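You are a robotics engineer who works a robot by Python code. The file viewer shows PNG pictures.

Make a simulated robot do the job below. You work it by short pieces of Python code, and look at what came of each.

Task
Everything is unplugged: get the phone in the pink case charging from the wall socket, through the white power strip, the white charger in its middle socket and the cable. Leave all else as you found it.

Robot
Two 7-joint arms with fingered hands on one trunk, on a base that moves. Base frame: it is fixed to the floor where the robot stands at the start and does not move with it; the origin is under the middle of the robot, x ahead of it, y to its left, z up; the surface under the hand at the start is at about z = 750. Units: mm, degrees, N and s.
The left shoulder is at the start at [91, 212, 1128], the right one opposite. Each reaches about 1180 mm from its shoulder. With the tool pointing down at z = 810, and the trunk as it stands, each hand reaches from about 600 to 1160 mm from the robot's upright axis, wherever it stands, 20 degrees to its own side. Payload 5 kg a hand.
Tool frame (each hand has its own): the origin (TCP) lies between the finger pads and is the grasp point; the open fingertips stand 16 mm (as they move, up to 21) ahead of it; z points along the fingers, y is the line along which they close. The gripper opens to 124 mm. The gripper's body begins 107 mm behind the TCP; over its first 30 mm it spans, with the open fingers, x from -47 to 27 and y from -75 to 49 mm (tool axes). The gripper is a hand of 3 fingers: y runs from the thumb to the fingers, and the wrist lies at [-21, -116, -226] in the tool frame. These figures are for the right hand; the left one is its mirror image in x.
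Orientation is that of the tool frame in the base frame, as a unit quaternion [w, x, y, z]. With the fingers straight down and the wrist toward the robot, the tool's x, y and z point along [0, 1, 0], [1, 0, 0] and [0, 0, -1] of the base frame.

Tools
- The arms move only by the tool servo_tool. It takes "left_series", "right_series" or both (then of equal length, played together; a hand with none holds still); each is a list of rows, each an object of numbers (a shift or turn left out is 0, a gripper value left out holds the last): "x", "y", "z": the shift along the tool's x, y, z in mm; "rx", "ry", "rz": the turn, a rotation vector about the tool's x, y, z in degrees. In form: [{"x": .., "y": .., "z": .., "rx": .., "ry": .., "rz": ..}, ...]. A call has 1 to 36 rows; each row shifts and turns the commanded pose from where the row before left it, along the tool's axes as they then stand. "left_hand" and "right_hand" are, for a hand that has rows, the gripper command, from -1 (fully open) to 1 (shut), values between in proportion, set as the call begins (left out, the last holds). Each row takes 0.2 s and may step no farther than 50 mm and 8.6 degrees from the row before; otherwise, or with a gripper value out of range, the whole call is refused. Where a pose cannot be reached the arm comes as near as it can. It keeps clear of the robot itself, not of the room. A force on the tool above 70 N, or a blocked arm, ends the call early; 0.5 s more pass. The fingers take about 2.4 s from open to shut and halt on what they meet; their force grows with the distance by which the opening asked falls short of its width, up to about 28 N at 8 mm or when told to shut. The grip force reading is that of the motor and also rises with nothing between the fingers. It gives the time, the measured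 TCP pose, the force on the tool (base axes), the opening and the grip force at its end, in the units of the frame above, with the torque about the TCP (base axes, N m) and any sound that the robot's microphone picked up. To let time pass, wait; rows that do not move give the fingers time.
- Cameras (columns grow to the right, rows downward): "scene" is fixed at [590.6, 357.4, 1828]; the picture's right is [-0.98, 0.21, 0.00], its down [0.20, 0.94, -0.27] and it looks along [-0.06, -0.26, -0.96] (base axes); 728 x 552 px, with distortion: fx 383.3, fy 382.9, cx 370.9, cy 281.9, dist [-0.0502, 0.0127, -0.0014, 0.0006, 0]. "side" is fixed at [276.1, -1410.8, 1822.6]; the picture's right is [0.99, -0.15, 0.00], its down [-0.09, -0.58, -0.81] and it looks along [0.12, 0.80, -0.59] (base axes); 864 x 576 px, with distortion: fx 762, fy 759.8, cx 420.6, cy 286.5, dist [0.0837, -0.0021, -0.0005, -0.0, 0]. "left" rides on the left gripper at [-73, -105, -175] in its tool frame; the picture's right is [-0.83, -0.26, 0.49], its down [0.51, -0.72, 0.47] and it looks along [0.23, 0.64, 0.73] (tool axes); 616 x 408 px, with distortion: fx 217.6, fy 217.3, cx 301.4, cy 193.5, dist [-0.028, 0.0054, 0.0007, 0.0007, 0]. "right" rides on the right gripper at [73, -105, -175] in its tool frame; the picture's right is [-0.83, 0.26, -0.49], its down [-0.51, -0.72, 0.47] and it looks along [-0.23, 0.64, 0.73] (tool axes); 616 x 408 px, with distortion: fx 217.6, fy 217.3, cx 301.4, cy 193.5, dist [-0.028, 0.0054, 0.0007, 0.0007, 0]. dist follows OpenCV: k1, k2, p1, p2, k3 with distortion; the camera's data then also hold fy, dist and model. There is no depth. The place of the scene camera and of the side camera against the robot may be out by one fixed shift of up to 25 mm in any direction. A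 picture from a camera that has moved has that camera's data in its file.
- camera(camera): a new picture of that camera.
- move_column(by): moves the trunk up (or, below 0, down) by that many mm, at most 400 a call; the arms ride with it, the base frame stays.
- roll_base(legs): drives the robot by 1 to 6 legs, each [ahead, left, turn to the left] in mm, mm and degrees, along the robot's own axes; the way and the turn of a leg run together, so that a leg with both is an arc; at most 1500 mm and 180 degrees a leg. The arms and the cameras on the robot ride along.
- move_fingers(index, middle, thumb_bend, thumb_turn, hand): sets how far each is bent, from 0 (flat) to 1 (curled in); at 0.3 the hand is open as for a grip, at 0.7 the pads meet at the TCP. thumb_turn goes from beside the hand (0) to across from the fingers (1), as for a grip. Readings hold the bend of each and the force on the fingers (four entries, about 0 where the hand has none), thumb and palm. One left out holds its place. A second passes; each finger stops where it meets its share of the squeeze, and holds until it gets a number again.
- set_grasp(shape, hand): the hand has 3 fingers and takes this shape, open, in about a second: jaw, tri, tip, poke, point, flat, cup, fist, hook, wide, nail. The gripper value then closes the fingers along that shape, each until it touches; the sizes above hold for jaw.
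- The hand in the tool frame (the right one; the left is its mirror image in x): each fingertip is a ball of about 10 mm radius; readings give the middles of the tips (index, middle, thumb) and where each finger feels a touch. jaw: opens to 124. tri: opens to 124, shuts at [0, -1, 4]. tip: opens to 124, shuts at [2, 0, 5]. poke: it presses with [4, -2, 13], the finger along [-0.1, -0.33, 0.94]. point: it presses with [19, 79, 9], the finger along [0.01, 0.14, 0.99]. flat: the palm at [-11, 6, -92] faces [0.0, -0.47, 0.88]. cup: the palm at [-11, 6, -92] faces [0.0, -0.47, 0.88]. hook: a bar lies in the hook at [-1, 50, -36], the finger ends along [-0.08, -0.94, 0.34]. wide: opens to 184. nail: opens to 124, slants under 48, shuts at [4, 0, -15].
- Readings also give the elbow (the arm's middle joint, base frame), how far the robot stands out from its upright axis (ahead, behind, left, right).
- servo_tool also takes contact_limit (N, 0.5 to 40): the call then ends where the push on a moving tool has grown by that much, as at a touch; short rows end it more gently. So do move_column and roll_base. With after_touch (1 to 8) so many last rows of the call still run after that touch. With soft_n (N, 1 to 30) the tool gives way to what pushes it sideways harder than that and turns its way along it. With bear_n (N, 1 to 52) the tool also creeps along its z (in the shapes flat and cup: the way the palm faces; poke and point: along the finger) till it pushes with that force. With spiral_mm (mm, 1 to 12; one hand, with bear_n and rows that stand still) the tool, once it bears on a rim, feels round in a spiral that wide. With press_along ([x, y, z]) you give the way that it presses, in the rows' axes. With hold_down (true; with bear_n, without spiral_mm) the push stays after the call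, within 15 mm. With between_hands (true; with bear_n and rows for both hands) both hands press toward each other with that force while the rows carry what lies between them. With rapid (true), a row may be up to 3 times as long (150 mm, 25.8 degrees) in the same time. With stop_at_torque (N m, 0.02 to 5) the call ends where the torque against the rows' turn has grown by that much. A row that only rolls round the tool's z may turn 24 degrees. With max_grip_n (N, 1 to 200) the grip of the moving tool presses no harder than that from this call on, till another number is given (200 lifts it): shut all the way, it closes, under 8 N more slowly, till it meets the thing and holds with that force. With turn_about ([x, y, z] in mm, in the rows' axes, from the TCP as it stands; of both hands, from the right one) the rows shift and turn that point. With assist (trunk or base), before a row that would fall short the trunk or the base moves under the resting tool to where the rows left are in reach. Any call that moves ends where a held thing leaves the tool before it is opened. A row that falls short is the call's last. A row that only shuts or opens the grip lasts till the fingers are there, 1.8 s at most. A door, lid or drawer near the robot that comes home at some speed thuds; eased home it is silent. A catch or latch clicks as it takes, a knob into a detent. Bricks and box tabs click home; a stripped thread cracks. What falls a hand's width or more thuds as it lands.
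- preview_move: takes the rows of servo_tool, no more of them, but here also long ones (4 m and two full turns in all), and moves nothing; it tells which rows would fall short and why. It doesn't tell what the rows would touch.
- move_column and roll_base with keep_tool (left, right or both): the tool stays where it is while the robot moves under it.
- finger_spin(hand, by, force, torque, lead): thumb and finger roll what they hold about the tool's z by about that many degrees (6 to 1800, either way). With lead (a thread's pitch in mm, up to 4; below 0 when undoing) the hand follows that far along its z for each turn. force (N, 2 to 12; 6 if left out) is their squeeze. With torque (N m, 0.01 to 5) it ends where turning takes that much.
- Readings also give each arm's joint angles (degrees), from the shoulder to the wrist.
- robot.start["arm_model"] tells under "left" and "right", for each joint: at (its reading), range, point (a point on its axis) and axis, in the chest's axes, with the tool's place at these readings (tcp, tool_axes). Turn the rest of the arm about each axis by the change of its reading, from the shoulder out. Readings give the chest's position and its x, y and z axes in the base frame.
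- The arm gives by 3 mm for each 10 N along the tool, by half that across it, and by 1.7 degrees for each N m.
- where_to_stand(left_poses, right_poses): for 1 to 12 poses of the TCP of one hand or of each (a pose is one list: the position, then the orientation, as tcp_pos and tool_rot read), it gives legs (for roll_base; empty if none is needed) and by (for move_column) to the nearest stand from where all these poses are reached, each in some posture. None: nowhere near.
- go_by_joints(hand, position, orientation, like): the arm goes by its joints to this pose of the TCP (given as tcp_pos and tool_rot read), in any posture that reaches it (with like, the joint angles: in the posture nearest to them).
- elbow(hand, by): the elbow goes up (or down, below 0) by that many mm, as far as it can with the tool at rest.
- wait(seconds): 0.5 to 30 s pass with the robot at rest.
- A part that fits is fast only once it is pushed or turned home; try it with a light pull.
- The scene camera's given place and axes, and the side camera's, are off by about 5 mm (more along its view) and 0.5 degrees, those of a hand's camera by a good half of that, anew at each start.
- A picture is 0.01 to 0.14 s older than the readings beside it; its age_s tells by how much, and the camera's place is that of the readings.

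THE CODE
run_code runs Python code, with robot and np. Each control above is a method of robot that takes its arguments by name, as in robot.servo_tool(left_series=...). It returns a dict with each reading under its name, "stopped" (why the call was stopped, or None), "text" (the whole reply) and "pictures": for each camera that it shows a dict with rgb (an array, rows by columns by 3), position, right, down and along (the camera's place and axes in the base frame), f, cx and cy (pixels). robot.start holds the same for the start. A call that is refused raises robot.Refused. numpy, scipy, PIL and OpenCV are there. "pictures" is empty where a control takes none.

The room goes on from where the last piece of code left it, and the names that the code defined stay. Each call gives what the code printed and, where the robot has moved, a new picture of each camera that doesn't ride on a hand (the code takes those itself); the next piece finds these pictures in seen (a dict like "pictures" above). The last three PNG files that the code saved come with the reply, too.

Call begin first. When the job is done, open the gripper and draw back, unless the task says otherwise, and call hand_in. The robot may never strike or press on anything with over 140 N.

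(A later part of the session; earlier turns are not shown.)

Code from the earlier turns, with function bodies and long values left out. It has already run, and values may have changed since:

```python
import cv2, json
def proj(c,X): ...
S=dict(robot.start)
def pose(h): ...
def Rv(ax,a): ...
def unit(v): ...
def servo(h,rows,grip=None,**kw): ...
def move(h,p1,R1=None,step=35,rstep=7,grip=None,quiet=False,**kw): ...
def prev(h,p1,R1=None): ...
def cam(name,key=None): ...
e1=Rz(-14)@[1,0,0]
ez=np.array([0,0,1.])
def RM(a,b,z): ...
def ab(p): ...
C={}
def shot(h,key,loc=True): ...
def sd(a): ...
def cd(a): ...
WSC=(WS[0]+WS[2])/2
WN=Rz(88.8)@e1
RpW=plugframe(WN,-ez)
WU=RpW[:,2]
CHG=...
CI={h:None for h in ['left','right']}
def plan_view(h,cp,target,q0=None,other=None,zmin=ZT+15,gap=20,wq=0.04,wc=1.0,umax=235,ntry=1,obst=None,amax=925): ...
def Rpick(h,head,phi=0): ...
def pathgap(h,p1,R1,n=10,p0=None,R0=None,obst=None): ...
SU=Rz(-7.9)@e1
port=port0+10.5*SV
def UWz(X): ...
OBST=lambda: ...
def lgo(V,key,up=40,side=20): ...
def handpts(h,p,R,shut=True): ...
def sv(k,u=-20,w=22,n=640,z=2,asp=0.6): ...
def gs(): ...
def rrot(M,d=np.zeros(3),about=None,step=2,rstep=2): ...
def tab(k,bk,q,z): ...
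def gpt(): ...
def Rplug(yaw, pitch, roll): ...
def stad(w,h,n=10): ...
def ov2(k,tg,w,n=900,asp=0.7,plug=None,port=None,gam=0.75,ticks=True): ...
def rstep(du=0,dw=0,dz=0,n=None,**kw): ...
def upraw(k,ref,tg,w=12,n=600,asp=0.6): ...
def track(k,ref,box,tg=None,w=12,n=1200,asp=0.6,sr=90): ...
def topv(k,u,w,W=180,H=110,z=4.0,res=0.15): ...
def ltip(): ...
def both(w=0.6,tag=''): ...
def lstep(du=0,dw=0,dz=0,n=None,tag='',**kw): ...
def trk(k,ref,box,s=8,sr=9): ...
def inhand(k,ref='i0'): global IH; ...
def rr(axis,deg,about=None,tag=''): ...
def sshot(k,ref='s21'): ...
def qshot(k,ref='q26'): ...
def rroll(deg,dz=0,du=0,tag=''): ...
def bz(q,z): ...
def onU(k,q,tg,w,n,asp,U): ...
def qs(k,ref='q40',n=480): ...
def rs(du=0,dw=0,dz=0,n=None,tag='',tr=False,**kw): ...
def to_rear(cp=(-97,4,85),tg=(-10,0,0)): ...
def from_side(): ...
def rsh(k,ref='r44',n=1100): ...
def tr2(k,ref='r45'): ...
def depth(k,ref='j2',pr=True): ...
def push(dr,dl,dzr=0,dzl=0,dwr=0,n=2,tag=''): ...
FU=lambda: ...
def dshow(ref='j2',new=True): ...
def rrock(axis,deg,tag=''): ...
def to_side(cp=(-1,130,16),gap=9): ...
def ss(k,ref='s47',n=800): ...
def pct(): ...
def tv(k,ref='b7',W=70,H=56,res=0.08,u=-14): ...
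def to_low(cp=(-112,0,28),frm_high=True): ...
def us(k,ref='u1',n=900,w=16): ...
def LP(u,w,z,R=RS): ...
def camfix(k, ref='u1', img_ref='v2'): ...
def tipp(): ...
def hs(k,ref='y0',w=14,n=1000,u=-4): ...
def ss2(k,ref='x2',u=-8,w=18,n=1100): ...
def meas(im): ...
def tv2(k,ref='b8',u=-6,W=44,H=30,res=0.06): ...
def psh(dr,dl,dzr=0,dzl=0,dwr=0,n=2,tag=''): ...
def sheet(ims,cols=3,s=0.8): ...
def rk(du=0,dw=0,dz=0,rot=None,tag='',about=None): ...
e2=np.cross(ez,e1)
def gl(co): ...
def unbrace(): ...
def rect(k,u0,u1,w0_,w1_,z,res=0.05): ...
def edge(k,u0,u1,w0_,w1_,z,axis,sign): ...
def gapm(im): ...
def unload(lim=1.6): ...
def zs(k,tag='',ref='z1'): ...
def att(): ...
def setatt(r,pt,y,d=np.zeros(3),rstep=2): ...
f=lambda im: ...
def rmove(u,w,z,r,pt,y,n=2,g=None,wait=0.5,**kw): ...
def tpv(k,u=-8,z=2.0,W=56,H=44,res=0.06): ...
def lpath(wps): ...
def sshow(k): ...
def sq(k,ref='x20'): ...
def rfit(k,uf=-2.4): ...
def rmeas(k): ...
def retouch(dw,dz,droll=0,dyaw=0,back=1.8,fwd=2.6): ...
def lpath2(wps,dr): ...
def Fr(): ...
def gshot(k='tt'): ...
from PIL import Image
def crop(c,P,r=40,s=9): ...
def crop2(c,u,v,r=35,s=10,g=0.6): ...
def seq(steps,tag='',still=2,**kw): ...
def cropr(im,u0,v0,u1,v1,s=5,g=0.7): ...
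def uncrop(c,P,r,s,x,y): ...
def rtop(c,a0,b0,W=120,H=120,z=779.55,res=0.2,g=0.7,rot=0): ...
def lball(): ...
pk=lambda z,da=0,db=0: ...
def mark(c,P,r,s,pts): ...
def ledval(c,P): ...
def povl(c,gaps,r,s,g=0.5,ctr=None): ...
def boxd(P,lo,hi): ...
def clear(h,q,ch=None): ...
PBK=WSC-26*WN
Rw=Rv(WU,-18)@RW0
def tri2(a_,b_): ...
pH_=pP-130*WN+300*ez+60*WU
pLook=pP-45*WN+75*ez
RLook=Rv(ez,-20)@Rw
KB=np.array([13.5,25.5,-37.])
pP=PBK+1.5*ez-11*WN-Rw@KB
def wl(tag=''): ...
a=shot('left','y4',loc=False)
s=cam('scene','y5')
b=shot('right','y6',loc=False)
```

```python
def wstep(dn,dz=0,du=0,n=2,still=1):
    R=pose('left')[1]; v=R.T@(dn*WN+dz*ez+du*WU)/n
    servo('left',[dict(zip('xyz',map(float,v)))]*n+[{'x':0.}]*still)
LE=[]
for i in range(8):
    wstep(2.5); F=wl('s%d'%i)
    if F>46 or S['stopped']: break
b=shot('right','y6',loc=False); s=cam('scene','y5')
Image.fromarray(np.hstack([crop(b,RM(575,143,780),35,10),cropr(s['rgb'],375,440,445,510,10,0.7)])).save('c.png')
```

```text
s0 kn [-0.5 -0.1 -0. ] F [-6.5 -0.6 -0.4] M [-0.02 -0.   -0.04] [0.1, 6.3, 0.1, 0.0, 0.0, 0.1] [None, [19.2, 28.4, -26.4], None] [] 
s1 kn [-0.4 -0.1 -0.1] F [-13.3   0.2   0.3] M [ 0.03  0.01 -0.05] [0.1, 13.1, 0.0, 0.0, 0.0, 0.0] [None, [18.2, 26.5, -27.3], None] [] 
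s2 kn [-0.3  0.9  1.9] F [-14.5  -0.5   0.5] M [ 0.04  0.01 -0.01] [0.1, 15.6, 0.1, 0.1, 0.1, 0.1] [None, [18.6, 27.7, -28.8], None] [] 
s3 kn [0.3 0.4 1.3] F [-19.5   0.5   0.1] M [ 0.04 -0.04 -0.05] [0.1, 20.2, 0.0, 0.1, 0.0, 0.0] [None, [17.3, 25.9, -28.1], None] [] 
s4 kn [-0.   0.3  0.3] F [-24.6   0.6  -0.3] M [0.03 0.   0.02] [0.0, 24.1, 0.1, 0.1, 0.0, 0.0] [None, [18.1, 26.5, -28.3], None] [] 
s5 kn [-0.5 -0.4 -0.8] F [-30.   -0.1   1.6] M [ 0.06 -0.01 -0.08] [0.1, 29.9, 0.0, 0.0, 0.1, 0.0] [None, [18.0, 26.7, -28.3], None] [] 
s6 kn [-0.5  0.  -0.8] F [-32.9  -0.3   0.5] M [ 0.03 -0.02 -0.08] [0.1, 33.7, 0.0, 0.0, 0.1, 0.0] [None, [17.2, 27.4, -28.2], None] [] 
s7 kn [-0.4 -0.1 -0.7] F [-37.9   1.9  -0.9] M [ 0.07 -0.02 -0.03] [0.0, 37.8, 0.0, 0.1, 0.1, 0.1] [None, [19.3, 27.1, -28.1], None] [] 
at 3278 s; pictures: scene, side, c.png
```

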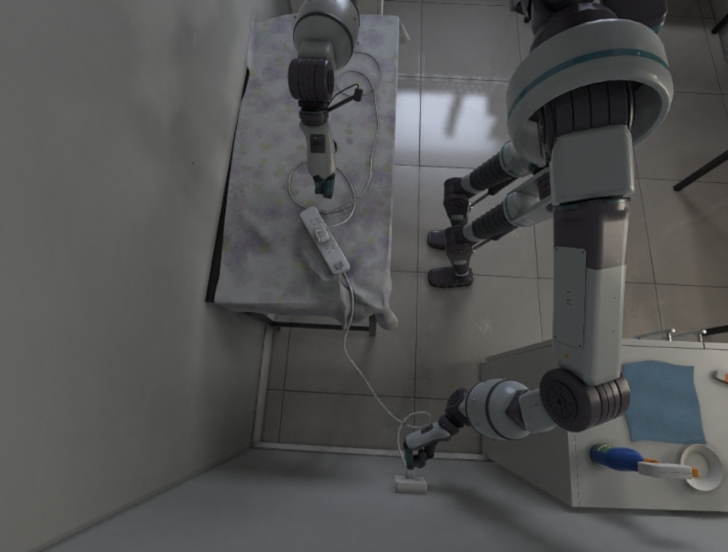

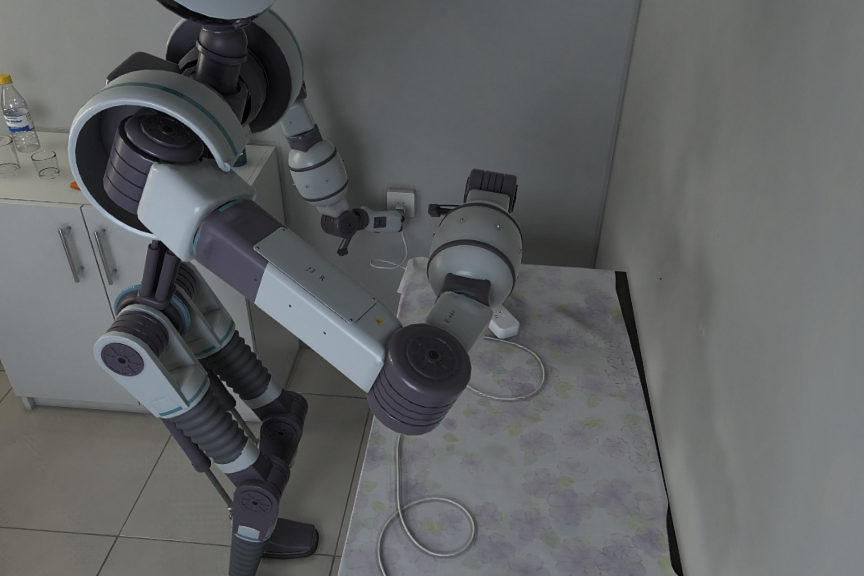

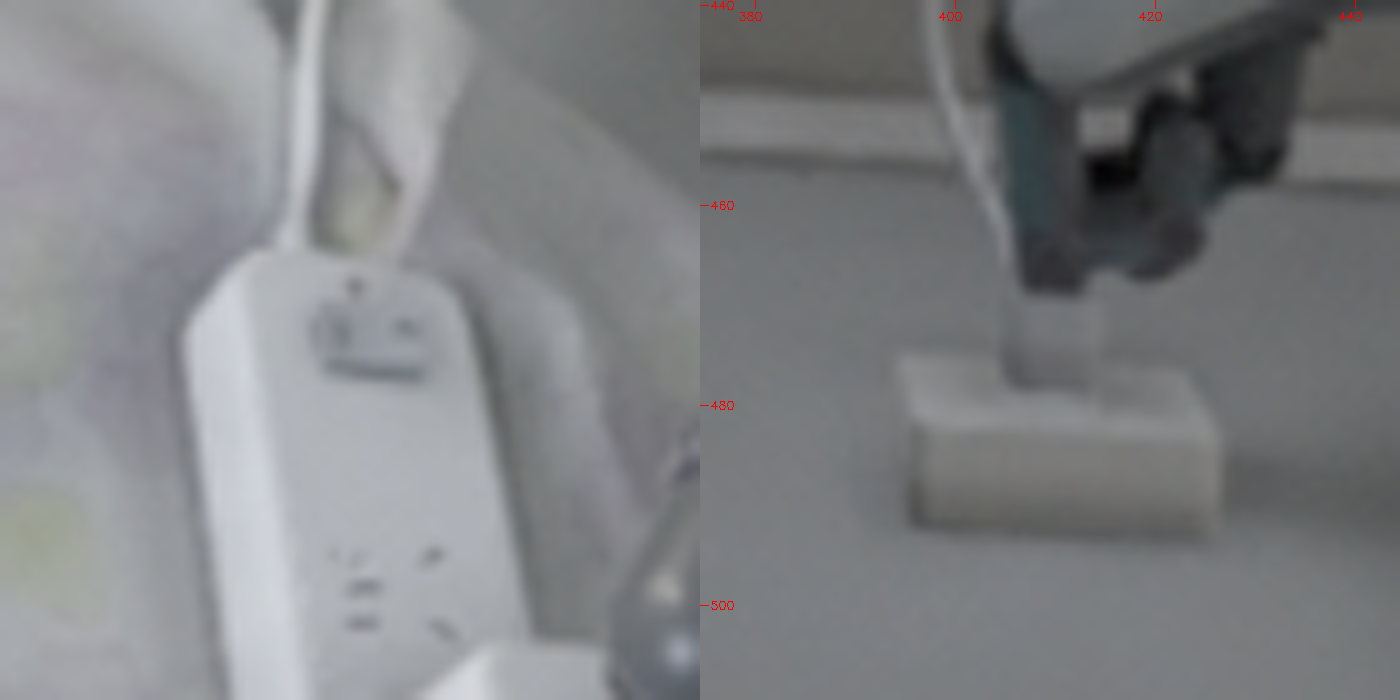

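```python
for i in range(4):
    wstep(2.5); F=wl('t%d'%i)
    if F>52 or S['stopped']: break
if not S['stopped']:
    R=pose('left')[1]; rows=[dict(zip('xyz',map(float,R.T@d))) for d in [2.5*ez,-2.5*ez,-2.5*ez,2.5*ez,2.5*WU,-2.5*WU,-2.5*WU,2.5*WU]]
    servo('left',rows+[{'x':0.}]); wl('rock')
b=shot('right','y6',loc=False); s=cam('scene','y5')
Image.fromarray(np.hstack([crop(b,RM(575,143,780),35,10),cropr(s['rgb'],375,440,445,510,10,0.7)])).save('c.png')
```

```text
t0 kn [-0.7 -0.5  0.1] F [-44.1   1.8   0.9] M [ 0.1  -0.03 -0.05] [0.0, 44.3, 0.0, 0.0, 0.0, 0.1] [None, [16.6, 25.7, -28.0], None] [] 
t1 kn [-0.8 -0.4 -0.4] F [-46.9   2.1   0.7] M [ 0.07 -0.03 -0.08] [0.0, 48.0, 0.0, 0.0, 0.0, 0.1] [None, [16.9, 26.6, -27.8], None] [] 
t2 kn [-0.8  0.   0.5] F [-51.8   0.7  -0. ] M [ 0.04  0.01 -0.11] [0.0, 52.3, 0.0, 0.0, 0.0, 0.1] [None, [18.0, 26.9, -28.2], None] [] 
t3 kn [-0.7  0.2  0.6] F [-56.8   3.    0.5] M [ 0.07 -0.01 -0.11] [0.1, 57.4, 0.0, 0.0, 0.0, 0.0] [None, [16.2, 26.5, -28.7], None] [] 
rock kn [ 1.  -0.1  0.3] F [-57.1  -0.6   1.5] M [ 0.1  -0.02 -0.13] [0.1, 57.7, 0.0, 0.1, 0.0, 0.0] [None, [18.4, 27.8, -28.1], None] [] 
at 3283 s; pictures: scene, side, c.png
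```

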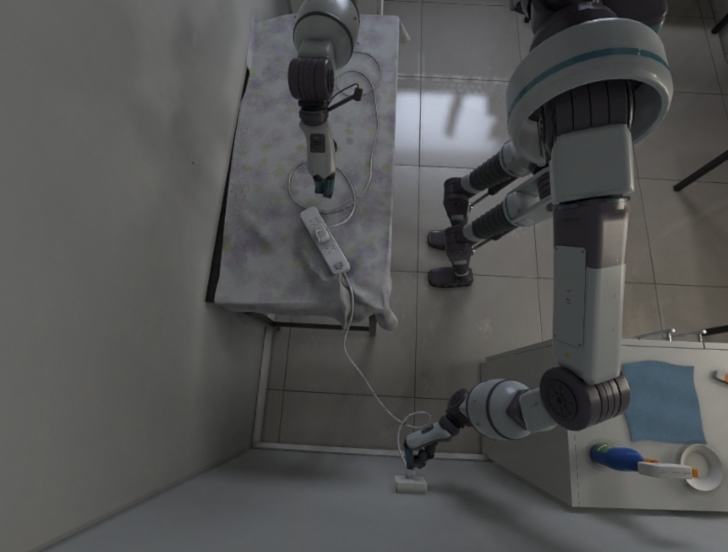

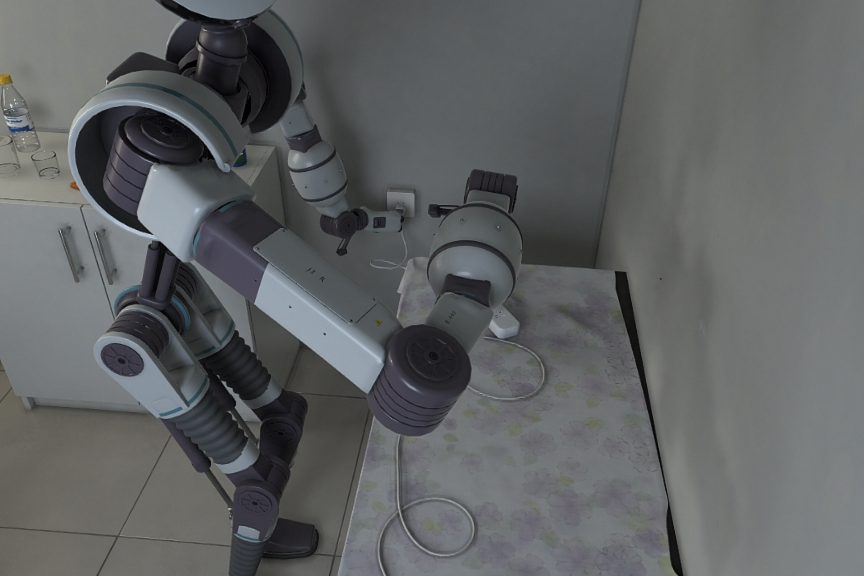

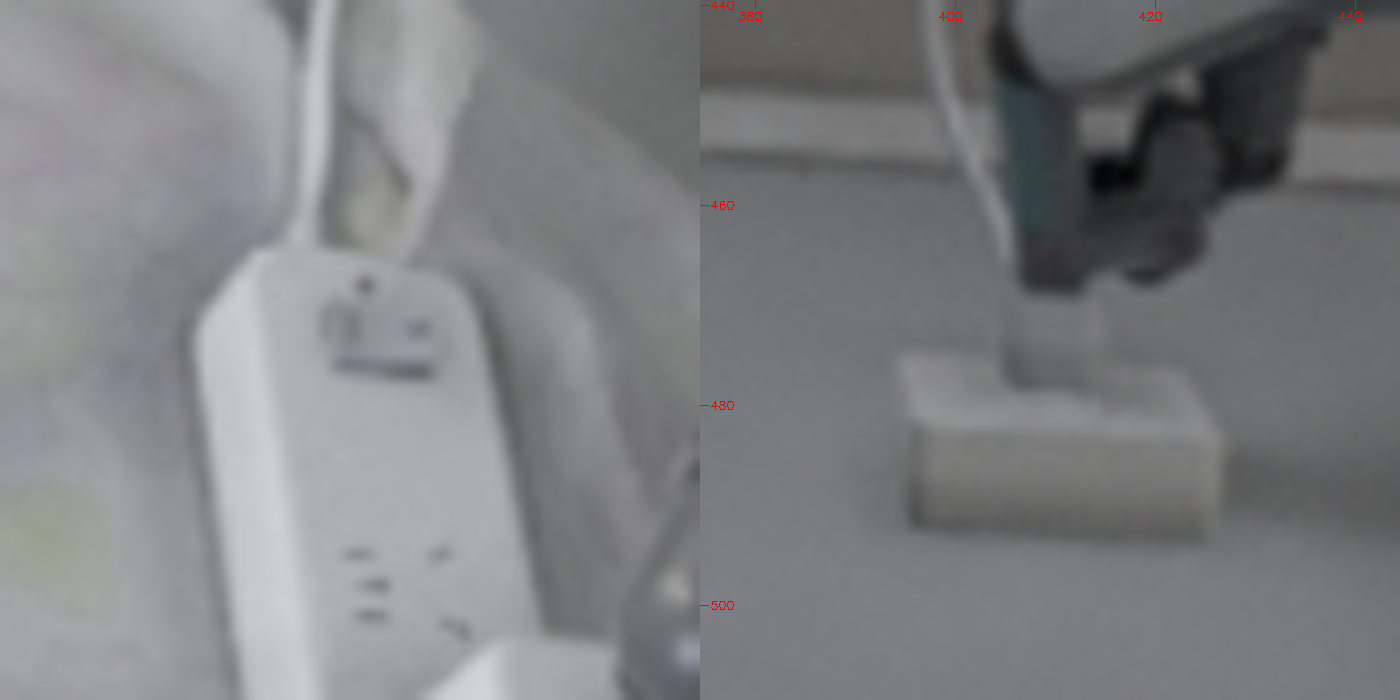

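```python
wstep(-36,n=6,still=0); wl('off'); p,R=pose('left'); move('left',p-25*WN+10*ez,R,step=15,quiet=True)
move('left',pLook,RLook,step=25,quiet=True)
a=shot('left','y7',loc=False)
Image.fromarray(np.hstack([crop(C['y3'],WSC-13*WN,35,10),crop(a,WSC-13*WN,35,10)])).save('c.png')
Image.fromarray(a['rgb']).save('b.png')
for n in ['CB','CL','CZ','CLs','SS','SY','SY1','SC0','SC1']: print(n,np.round(globals()[n],2).tolist() if isinstance(globals()[n],np.ndarray) else repr(globals()[n])[:300])
print([(np.array(x[0]).min(0).round(1).tolist(),np.array(x[1]).max(0).round(1).tolist()) for x in CHG])
```

```text
off kn [-5.5  1.7  1.5] F [-0.8 -0.2  0. ] M [-0.01  0.    0.02] [0.1, 0.1, 0.0, 0.0, 0.0, 0.0]  [] 
CB [[-9.4, 5.3, 1.0], [-9.4, 5.15, 1.77], [-9.4, 4.71, 2.41], [-9.4, 4.07, 2.85], [-9.4, 3.3, 3.0], [-9.4, -3.3, 3.0], [-9.4, -4.07, 2.85], [-9.4, -4.71, 2.41], [-9.4, -5.15, 1.77], [-9.4, -5.3, 1.0], [-9.4, -5.3, -1.0], [-9.4, -5.15, -1.77], [-9.4, -4.71, -2.41], [-9.4, -4.07, -2.85], [-9.4, -3.3, -3.0], [-9.4, 3.3, -3.0], [-9.4, 4.07, -2.85], [-9.4, 4.71, -2.41], [-9.4, 5.15, -1.77], [-9.4, 5.3, -1.0], [9.4, 5.3, 1.0], [9.4, 5.15, 1.77], [9.4, 4.71, 2.41], [9.4, 4.07, 2.85], [9.4, 3.3, 3.0], [9.4, -3.3, 3.0], [9.4, -4.07, 2.85], [9.4, -4.71, 2.41], [9.4, -5.15, 1.77], [9.4, -5.3, 1.0], [9.4, -5.3, -1.0], [9.4, -5.15, -1.77], [9.4, -4.71, -2.41], [9.4, -4.07, -2.85], [9.4, -3.3, -3.0], [9.4, 3.3, -3.0], [9.4, 4.07, -2.85], [9.4, 4.71, -2.41], [9.4, 5.15, -1.77], [9.4, 5.3, -1.0]]
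CL np.float64(37.02537222038336)
CZ np.float64(9.90109962681322)
CLs {'position': array([648.1 ,  30.82, 864.85]), 'right': array([-0.3 , -0.83, -0.48]), 'down': array([ 0.32,  0.39, -0.87]), 'along': array([ 0.9 , -0.41,  0.15]), 'f': 217.6, 'cx': 301.4, 'cy': 193.5, 'fy': 217.3, 'dist': array([-0.03,  0.01,  0.  ,  0.  ,  0.  ]), 'model': 'radial', 'age_s': 0.037, 
SS [[743.53, -68.34, 779.81], [750.4, -67.57, 779.5], [756.2, -70.99, 779.52], [746.35, -50.87, 779.56], [761.08, -54.26, 779.54], [695.69, -57.74, 779.32], [708.28, -60.48, 779.52], [794.07, -79.52, 780.01], [806.82, -82.38, 779.59]]
SY np.float64(-4.596471551920992)
SY1 np.float64(-3.6682246890355747)
SC0 [748.01, -62.87, 779.55]
SC1 [750.8, -66.05, 779.55]
[([-20.3, -20.2, -15.4], [20.3, 20.2, 15.4]), ([20.3, 5.6, 6.8], [37.0, 7.0, 13.0]), ([20.3, -7.0, 6.8], [37.0, -5.6, 13.0]), ([-20.4, -1.3, -1.5], [-20.3, 1.3, 6.9])]
at 3287 s; pictures: scene, side, c.png, b.png
```

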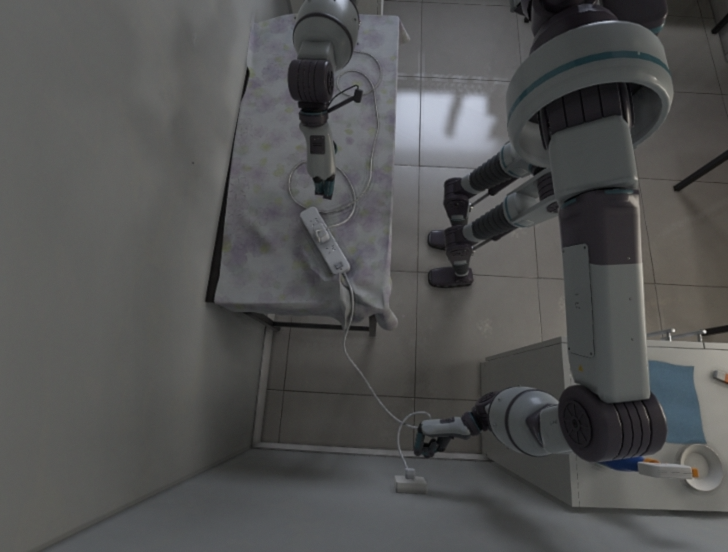

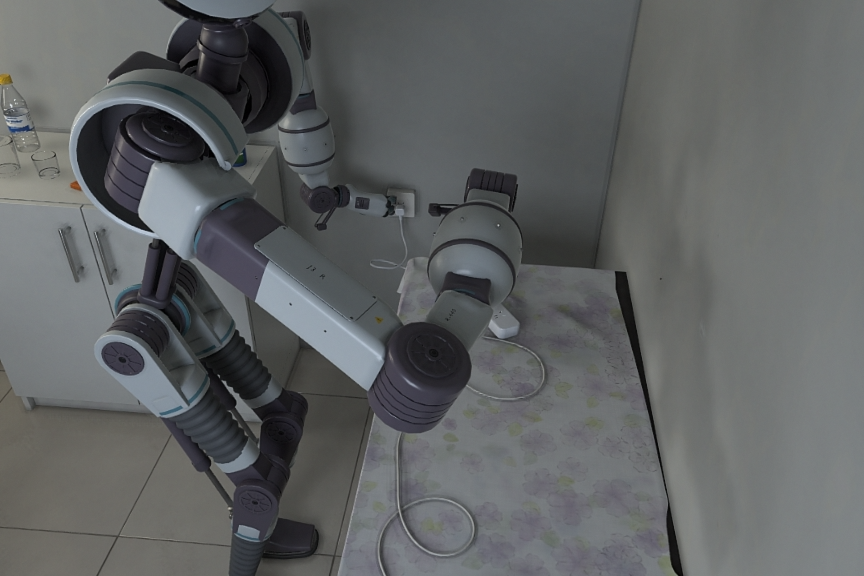

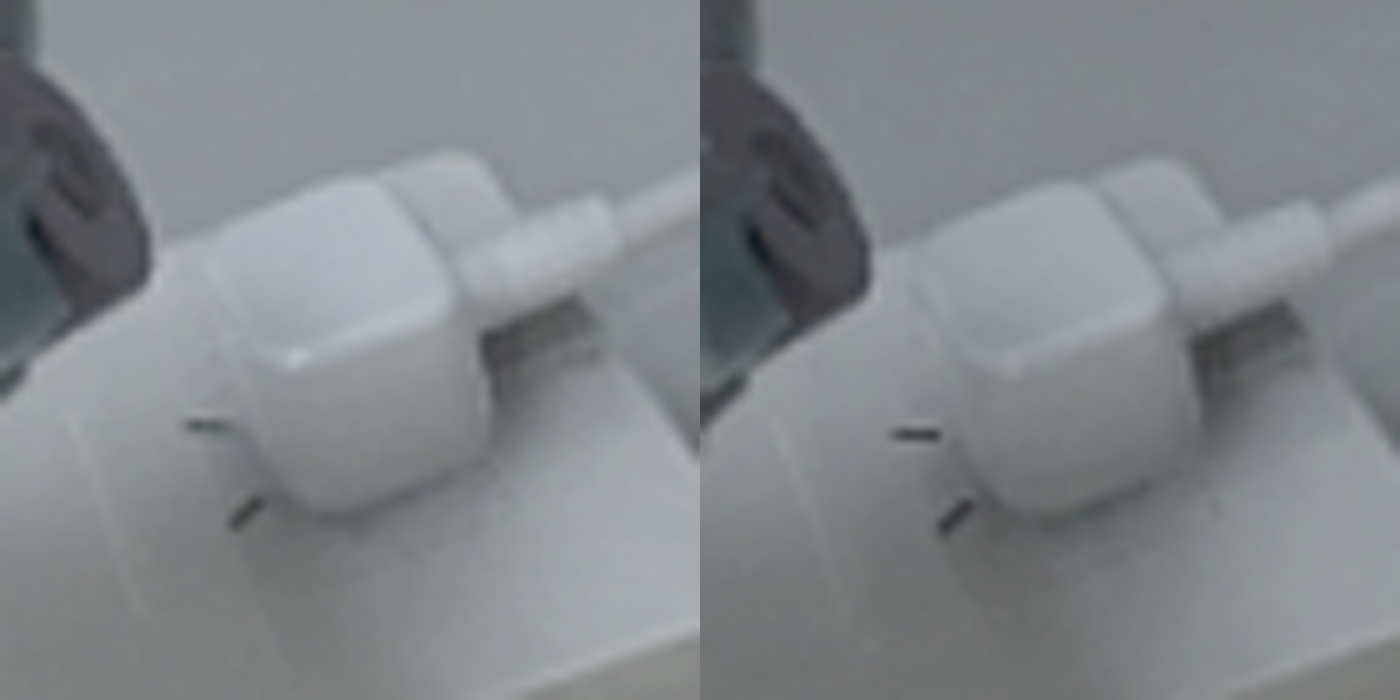

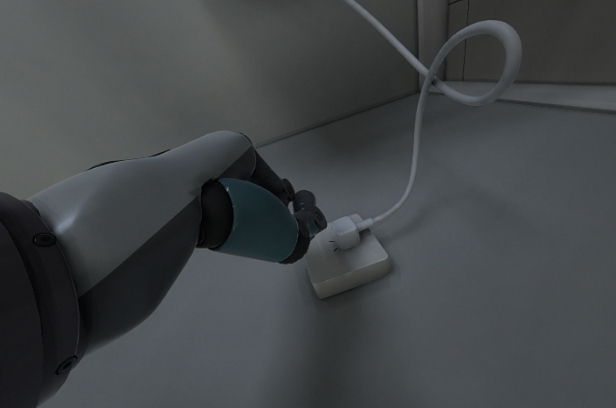

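```python
move('left',pH_,Rw,step=35,quiet=True); print(S['stopped'],S['left_joint angles'])
b=shot('right','y8',loc=False)
HS=-58.; SUn=cd(HS)*e1+sd(HS)*e2; SVn=np.cross(ez,SUn); RK=RM(576,145,779.55); CH=RK+100*SUn+8*SVn
print(ab(CH))
def OBST():
    P=[RK+s*SUn-15*ez for s in range(0,200,20)]+[CH+20*ez]+[CH+z*ez for z in (50,70,90)]+[CH+np.array(x)@np.stack([e1,e2,ez]) for x in [(-15,-5,105),(-35,-12,95),(-55,-22,60),(-70,-35,20),(-85,-60,-15)]]
    return np.array(P),np.r_[[32]*10,32,12,12,12,[15]*5]
im=np.ascontiguousarray((255*(b['rgb']/255.)**0.7).astype(np.uint8))
for q in proj(b,OBST()[0]): cv2.circle(im,(int(q[0]),int(q[1])),2,(255,0,0),-1)
im2=np.ascontiguousarray(seen['side']['rgb'].copy())
Image.fromarray(cv2.resize(im[120:330,150:400],None,fx=4,fy=4)).save('c.png')
for cp in [RM(500,-60,815),RM(540,-100,825),RM(470,-20,810)]:
    o=plan_view('right',cp,CH+5*ez,gap=20,ntry=1); print('  z',ab(o[1][:,2]).round(2),'y',ab(o[1][:,1]).round(2))
print(S['right_joint angles'])
```

```text
None [-6.3, 108.2, -52.5, 126.4, 156.0, 90.2, -96.1]
[635.78  64.43 779.55]
right cost 8 camerr [ 0. -0.  0.] tcp [553. 146. 835.] q [ 59.  23. -89. 110.   6. -14. -62.] gap 20 zmin 790 el [ 422. -519.  954.] uv [151. 326.]
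  z [ 0.73  0.67 -0.14] y [-0.68  0.7  -0.21]
right cost 7753 camerr [-23. -32.  13.] tcp [582.  66. 796.] q [ 69.  29. -96. 113.  26. -24. -69.] gap -6 zmin 770 el [ 465. -563. 1019.] uv [263. 274.]
  z [ 0.72  0.58 -0.38] y [-0.69  0.64 -0.33]
right cost 10 camerr [ 0. -0.  0.] tcp [591. 154. 836.] q [ 46.  17. -79. 109. -19. -26. -39.] gap 20 zmin 785 el [ 349. -470.  891.] uv [179. 319.]
  z [ 0.9   0.39 -0.17] y [-0.41  0.91 -0.09]
[83.9, 29.2, -79.2, 116.4, 72.8, -60.9, -7.8]
at 3289 s; pictures: scene, side, c.png
```

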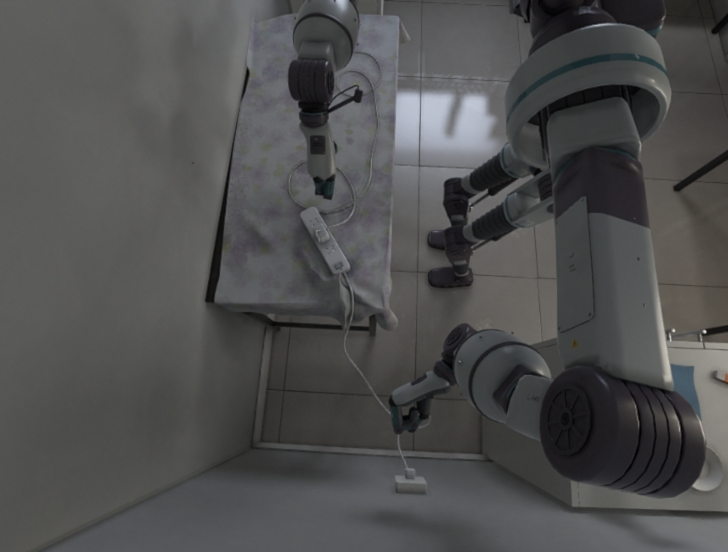

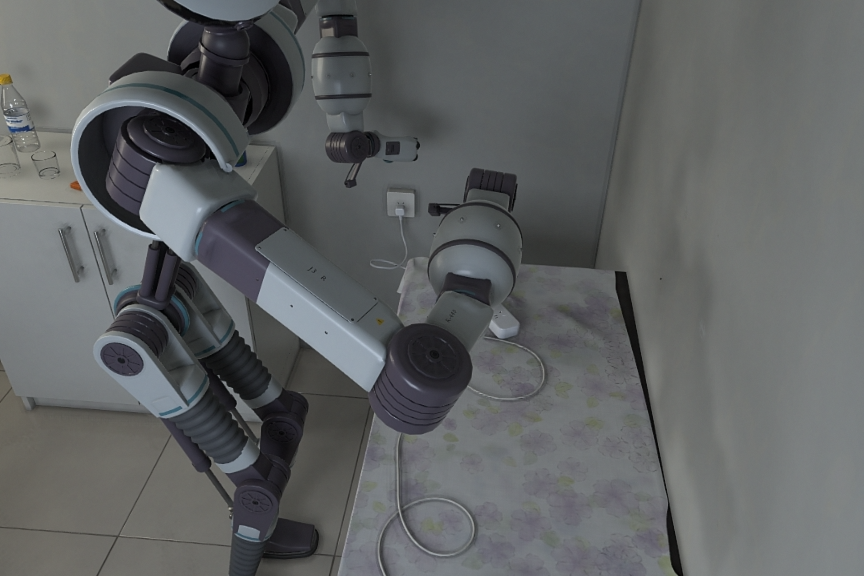

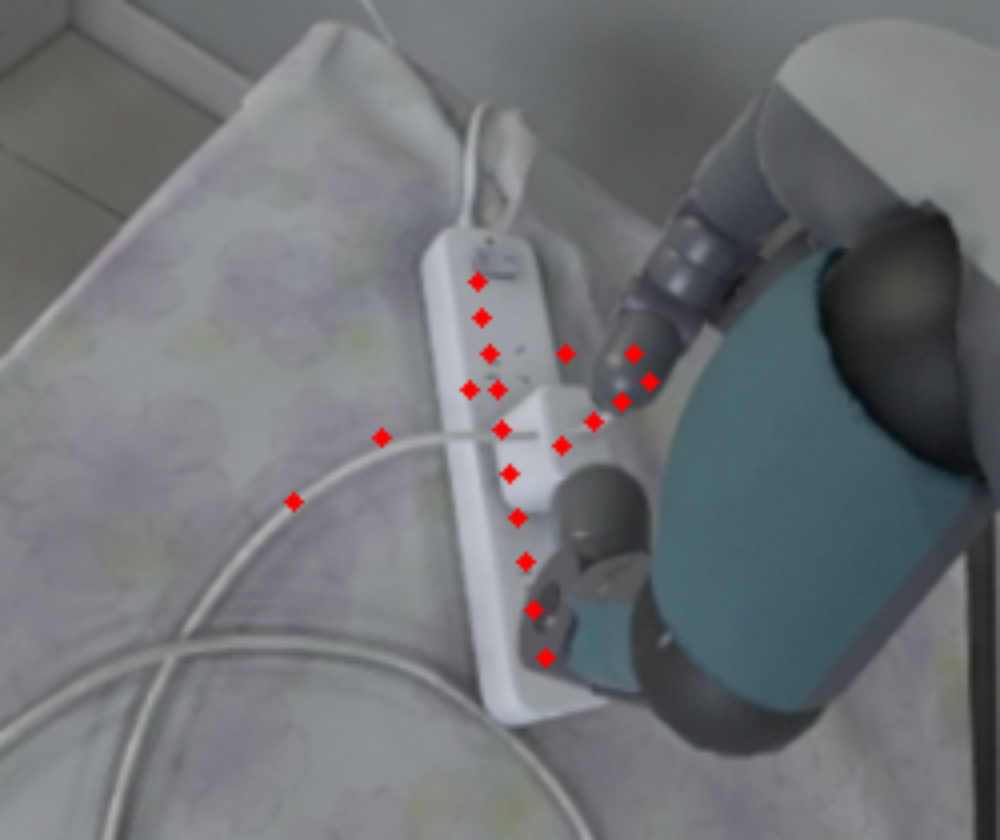

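```python
pv_,Rv_,qv_=plan_view('right',RM(455,-10,808),CH+5*ez,gap=28,ntry=1)
w1=pv_+110*ez-30*e1
g1=pathgap('right',w1,Rv_); g2=pathgap('right',pv_,Rv_,p0=w1,R0=Rv_)
r=prev('right',w1,Rv_)
if g1>15 and g2>15 and 'every row is in reach' in r['text']:
    move('right',w1,Rv_,step=35,rstep=8,quiet=True); print(S['stopped'],S['right_joint angles'],clear('right',np.array(S['right_joint angles'])))
    move('right',pv_,Rv_,step=25,quiet=True); print(S['stopped'],S['right_joint angles'],clear('right',np.array(S['right_joint angles'])),S['right_ft_force'])
    b=shot('right','y9',loc=False); Image.fromarray(np.hstack([crop(b,CH+25*ez,60,7),cv2.resize(b['rgb'],(1268,840))])).save('c.png'); print(ab(b['position']))
```

```text
right cost 11 camerr [ 0. -0.  0.] tcp [548. 181. 832.] q [ 55.  16. -93. 109. -30. -31. -39.] gap 28 zmin 783 el [ 405. -459.  921.] uv [ 98. 343.]
path gap 36 zmin 893 amax 665 rot 99
path gap 28 zmin 783 amax 570 rot 0
every row is in reach
right fingertips at the last pose, as now bent (base frame): [[528.0, 61.0, 932.0], [492.0, 35.0, 956.0], [535.0, 27.0, 946.0]]
None [74.1, 12.4, -105.3, 121.1, -24.1, -49.7, -26.9] {'cab': np.float64(466.0), 'tab': np.float64(132.0), 'wall': np.float64(549.0), 'spray': np.float64(593.0), 'el': array([ 520., -434., 1026.])}
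None [65.9, 13.9, -105.1, 108.1, -37.3, -38.0, -20.0] {'cab': np.float64(474.0), 'tab': np.float64(23.0), 'wall': np.float64(549.0), 'spray': np.float64(613.0), 'el': array([ 475., -447.,  977.])} [-1.0, 0.4, 0.1]
[453.12 -11.6  807.16]
at 3294 s; pictures: scene, side
```

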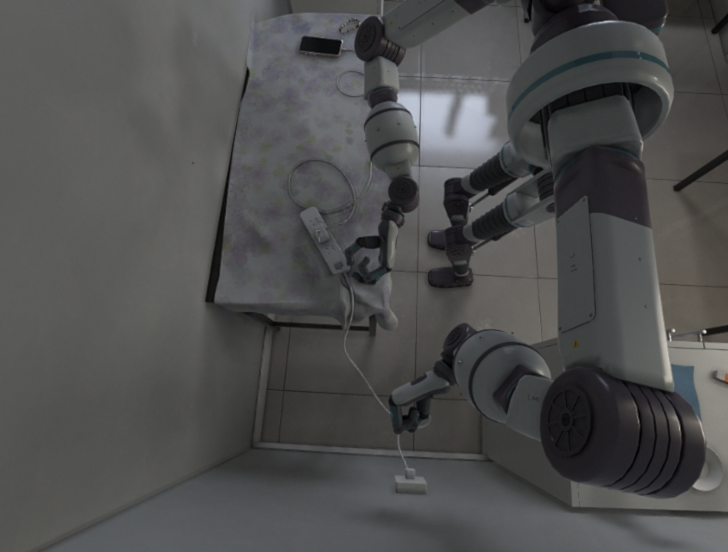

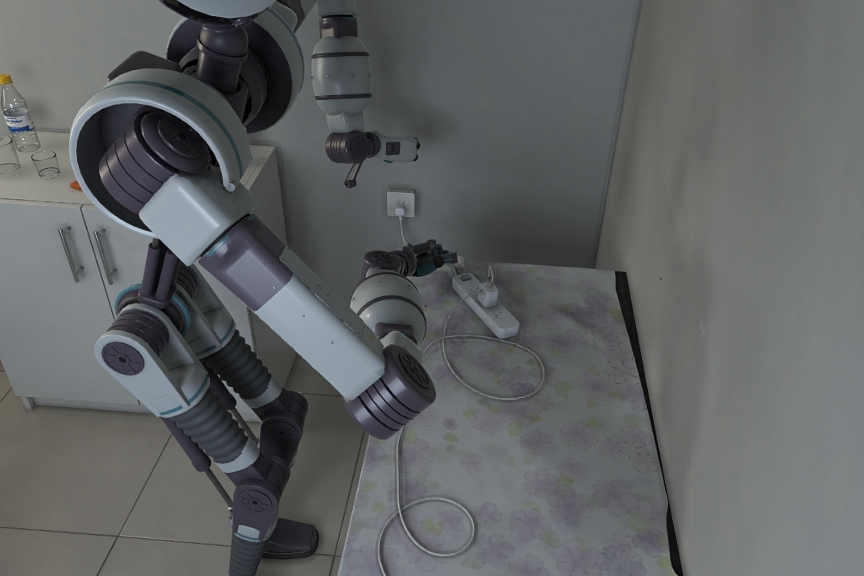

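View /workdir/runs/start0/c.png

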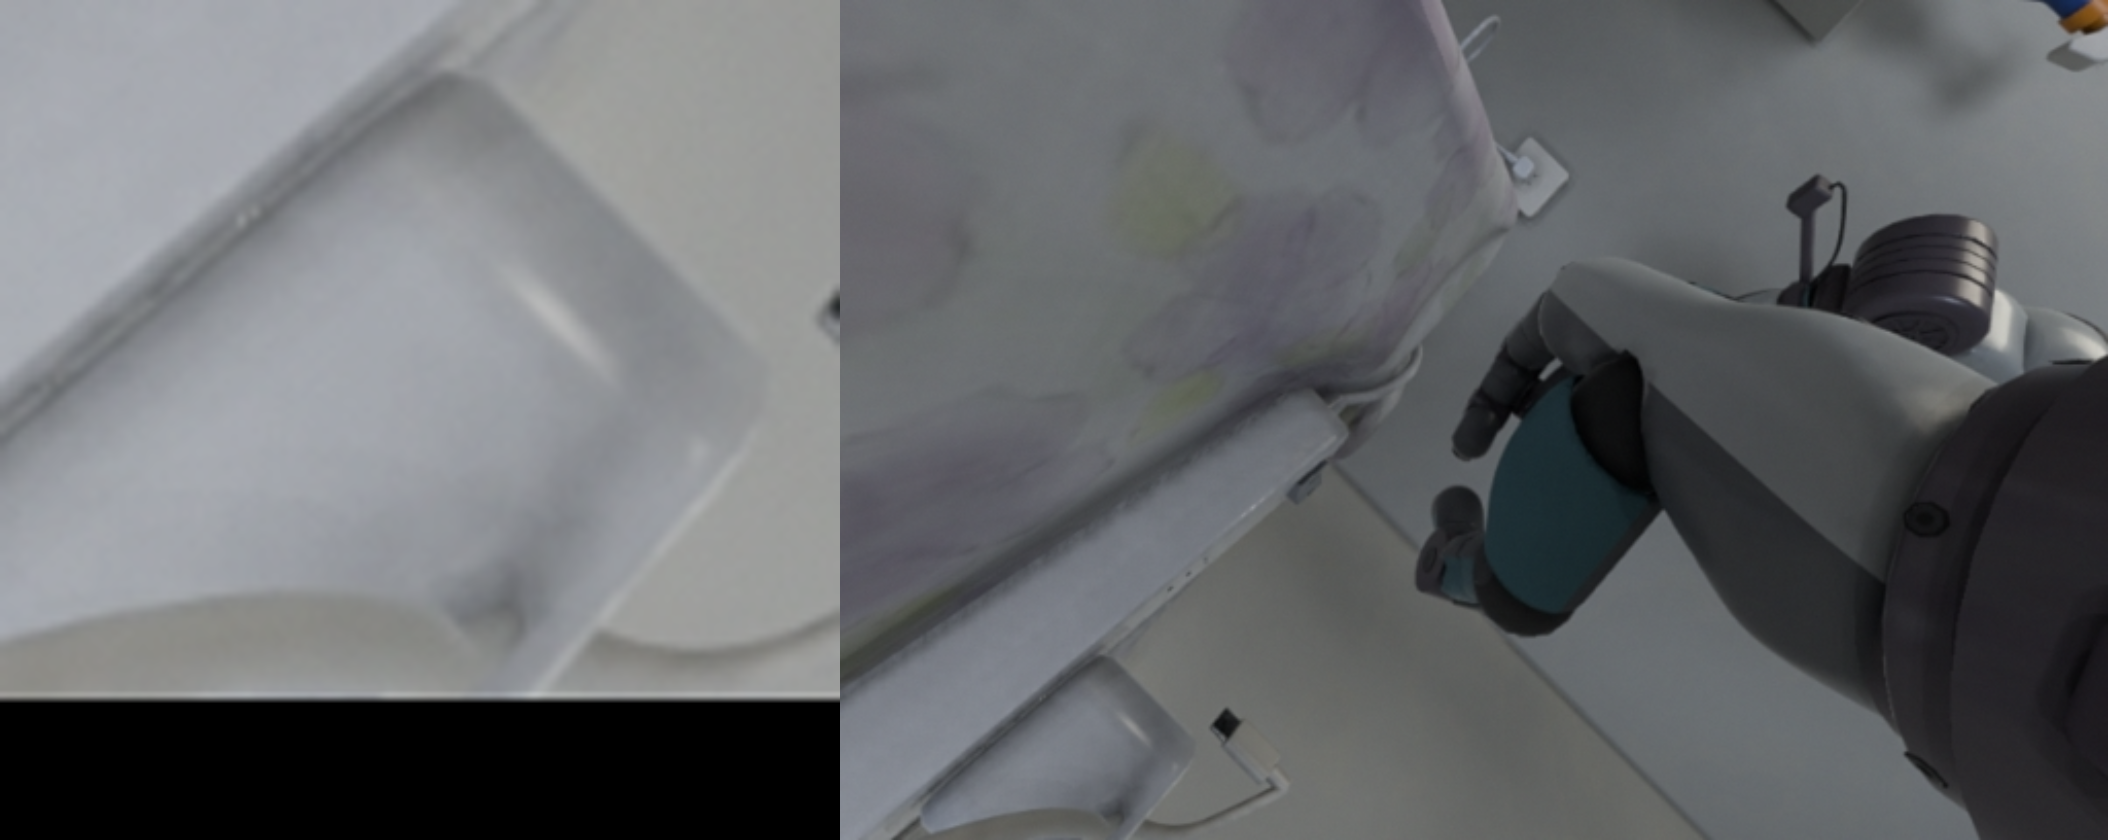

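```python
def upv(c,T,fov=40,n=800,g=0.6,marks=()):
    o=c['position']; z=unit(T-o); x=unit(np.cross(z,ez)); y=np.cross(z,x); f=n/2/np.tan(np.radians(fov/2))
    U,V_=np.meshgrid(np.arange(n)-n/2+.5,np.arange(n)-n/2+.5); D=U[...,None]*x+V_[...,None]*y+f*z
    uv=proj(c,o+D.reshape(-1,3)).reshape(n,n,2).astype(np.float32); im=cv2.remap(c['rgb'],uv[...,0],uv[...,1],cv2.INTER_CUBIC)
    im=np.ascontiguousarray((255*(im/255.)**g).astype(np.uint8))
    for k in range(100,n,100):
        cv2.line(im,(k,0),(k,8),(255,255,0),1); cv2.putText(im,str(k),(k-12,20),0,0.4,(255,255,0),1); cv2.line(im,(0,k),(8,k),(255,255,0),1); cv2.putText(im,str(k),(10,k+4),0,0.4,(255,255,0),1)
    fw=lambda X:(np.atleast_2d(X)-o)@np.stack([x,y],1)/((np.atleast_2d(X)-o)@z)[:,None]*f+n/2-.5
    bk=lambda u,v:(o,unit((u-n/2+.5)*x+(v-n/2+.5)*y+f*z))
    return im,fw,bk
pv2,Rv2,qv2=plan_view('right',RM(470,10,860),CH+45*ez-20*e2,gap=28,ntry=1)
Rv2=Rv(ez,-12)@Rv(e2,-12)@pose('right')[1]; pv2=RM(465,0,850)-Rv2@CI['right']['position']
print(proj(CI['right'],Rv2.T@(CH+45*ez-pv2)))
if pathgap('right',pv2,Rv2)>15:
    move('right',pv2,Rv2,step=25,quiet=True); b=shot('right','x1',loc=False)
    Image.fromarray(np.hstack([upv(C['y9'],CH+30*ez)[0],upv(b,CH+30*ez)[0]])).save('d.png')
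```

```text
right cost 0 camerr [-0. -0. -0.] tcp [604. 173. 892.] q [ 65.  13. -97. 110. -32. -46. -16.] gap 46 zmin 835 el [ 475. -438.  976.] uv [ 98. 343.]
[122.82 250.31]
path gap 28 zmin 783 amax 610 rot 17
at 3295 s; pictures: scene, side, d.png
```

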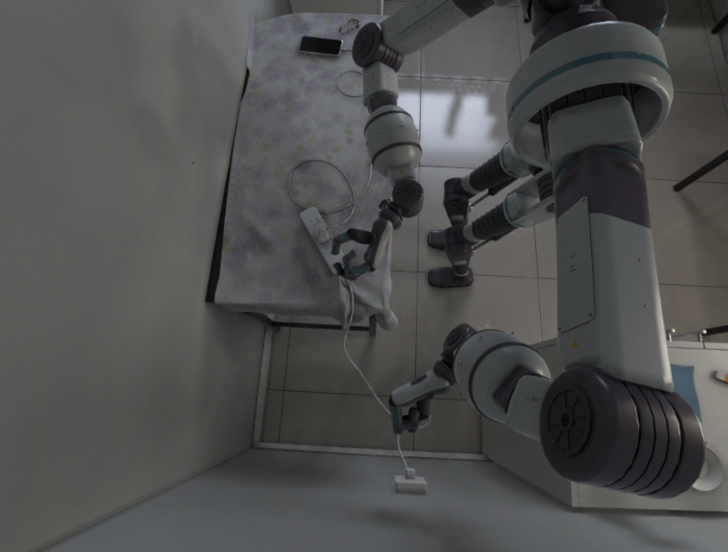

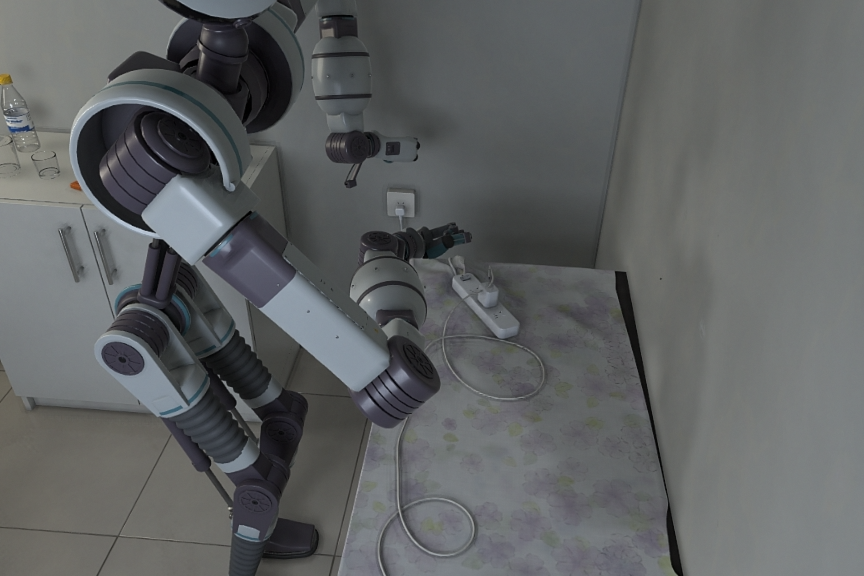

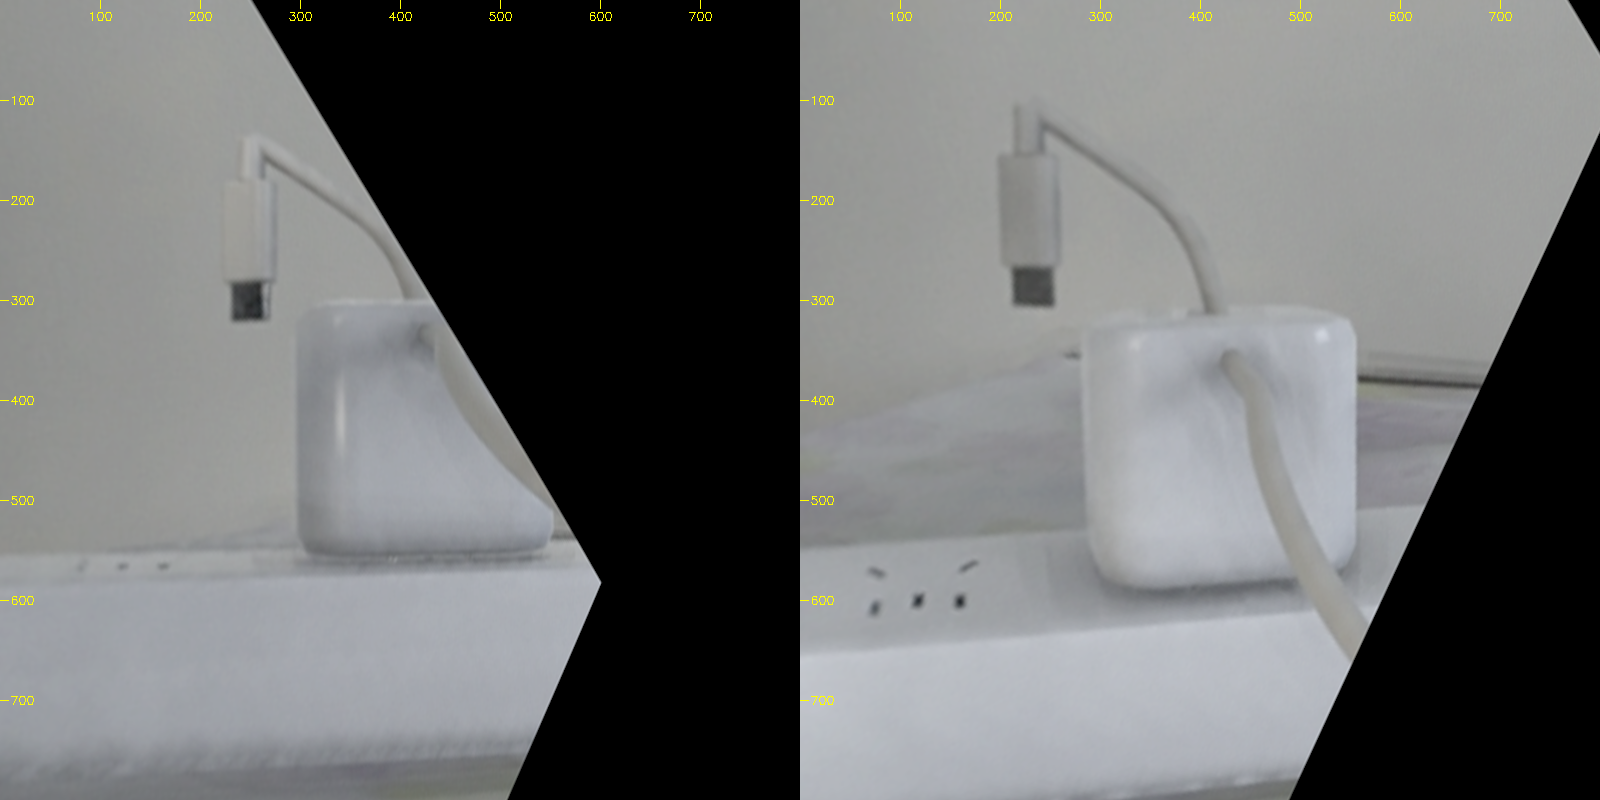

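```python
_,fA,bA_=upv(C['y9'],CH+30*ez); _,fB,bB_=upv(C['x1'],CH+30*ez)
def trir(rays):
    A_=np.zeros((3,3)); b_=np.zeros(3)
    for o,d in rays: d=unit(d); M=np.eye(3)-np.outer(d,d); A_+=M; b_+=M@o
    X=np.linalg.solve(A_,b_); return X,[round(float(np.linalg.norm(np.cross(X-o,unit(d)))),1) for o,d in rays]
print('old port',ab(port).round(1),'SU',np.degrees(np.arctan2(SU@e2,SU@e1)).round(1))
for nm,a_,b_ in [('shell tip',(250,321),(234,306)),('body bottom',(250,280),(232,265)),('relief top',(251,138),(228,104))]:
    X,r_=trir([bA_(*a_),bB_(*b_)]); print(nm,ab(X).round(1),r_)
ims=[]
for k in ['z1','z2','y8','z10']:
    ims.append(upv(C[k],RM(650,80,825),fov=22,n=500)[0])
Image.fromarray(np.vstack([np.hstack(ims[:2]),np.hstack(ims[2:])])).save('d.png')
Image.fromarray(np.hstack([cropr(seen['scene']['rgb'],295,205,350,260,12),cropr(seen['side']['rgb'],460,255,515,310,12)])).save('e.png')
```

```text
old port [749.  120.9 822. ] SU -7.9
shell tip [633.9  94.5 824.5] [0.2, 0.2]
body bottom [631.7  93.3 831.9] [0.3, 0.3]
relief top [632.3  93.5 858.7] [0.2, 0.2]
at 3295 s; pictures: d.png, e.png
```

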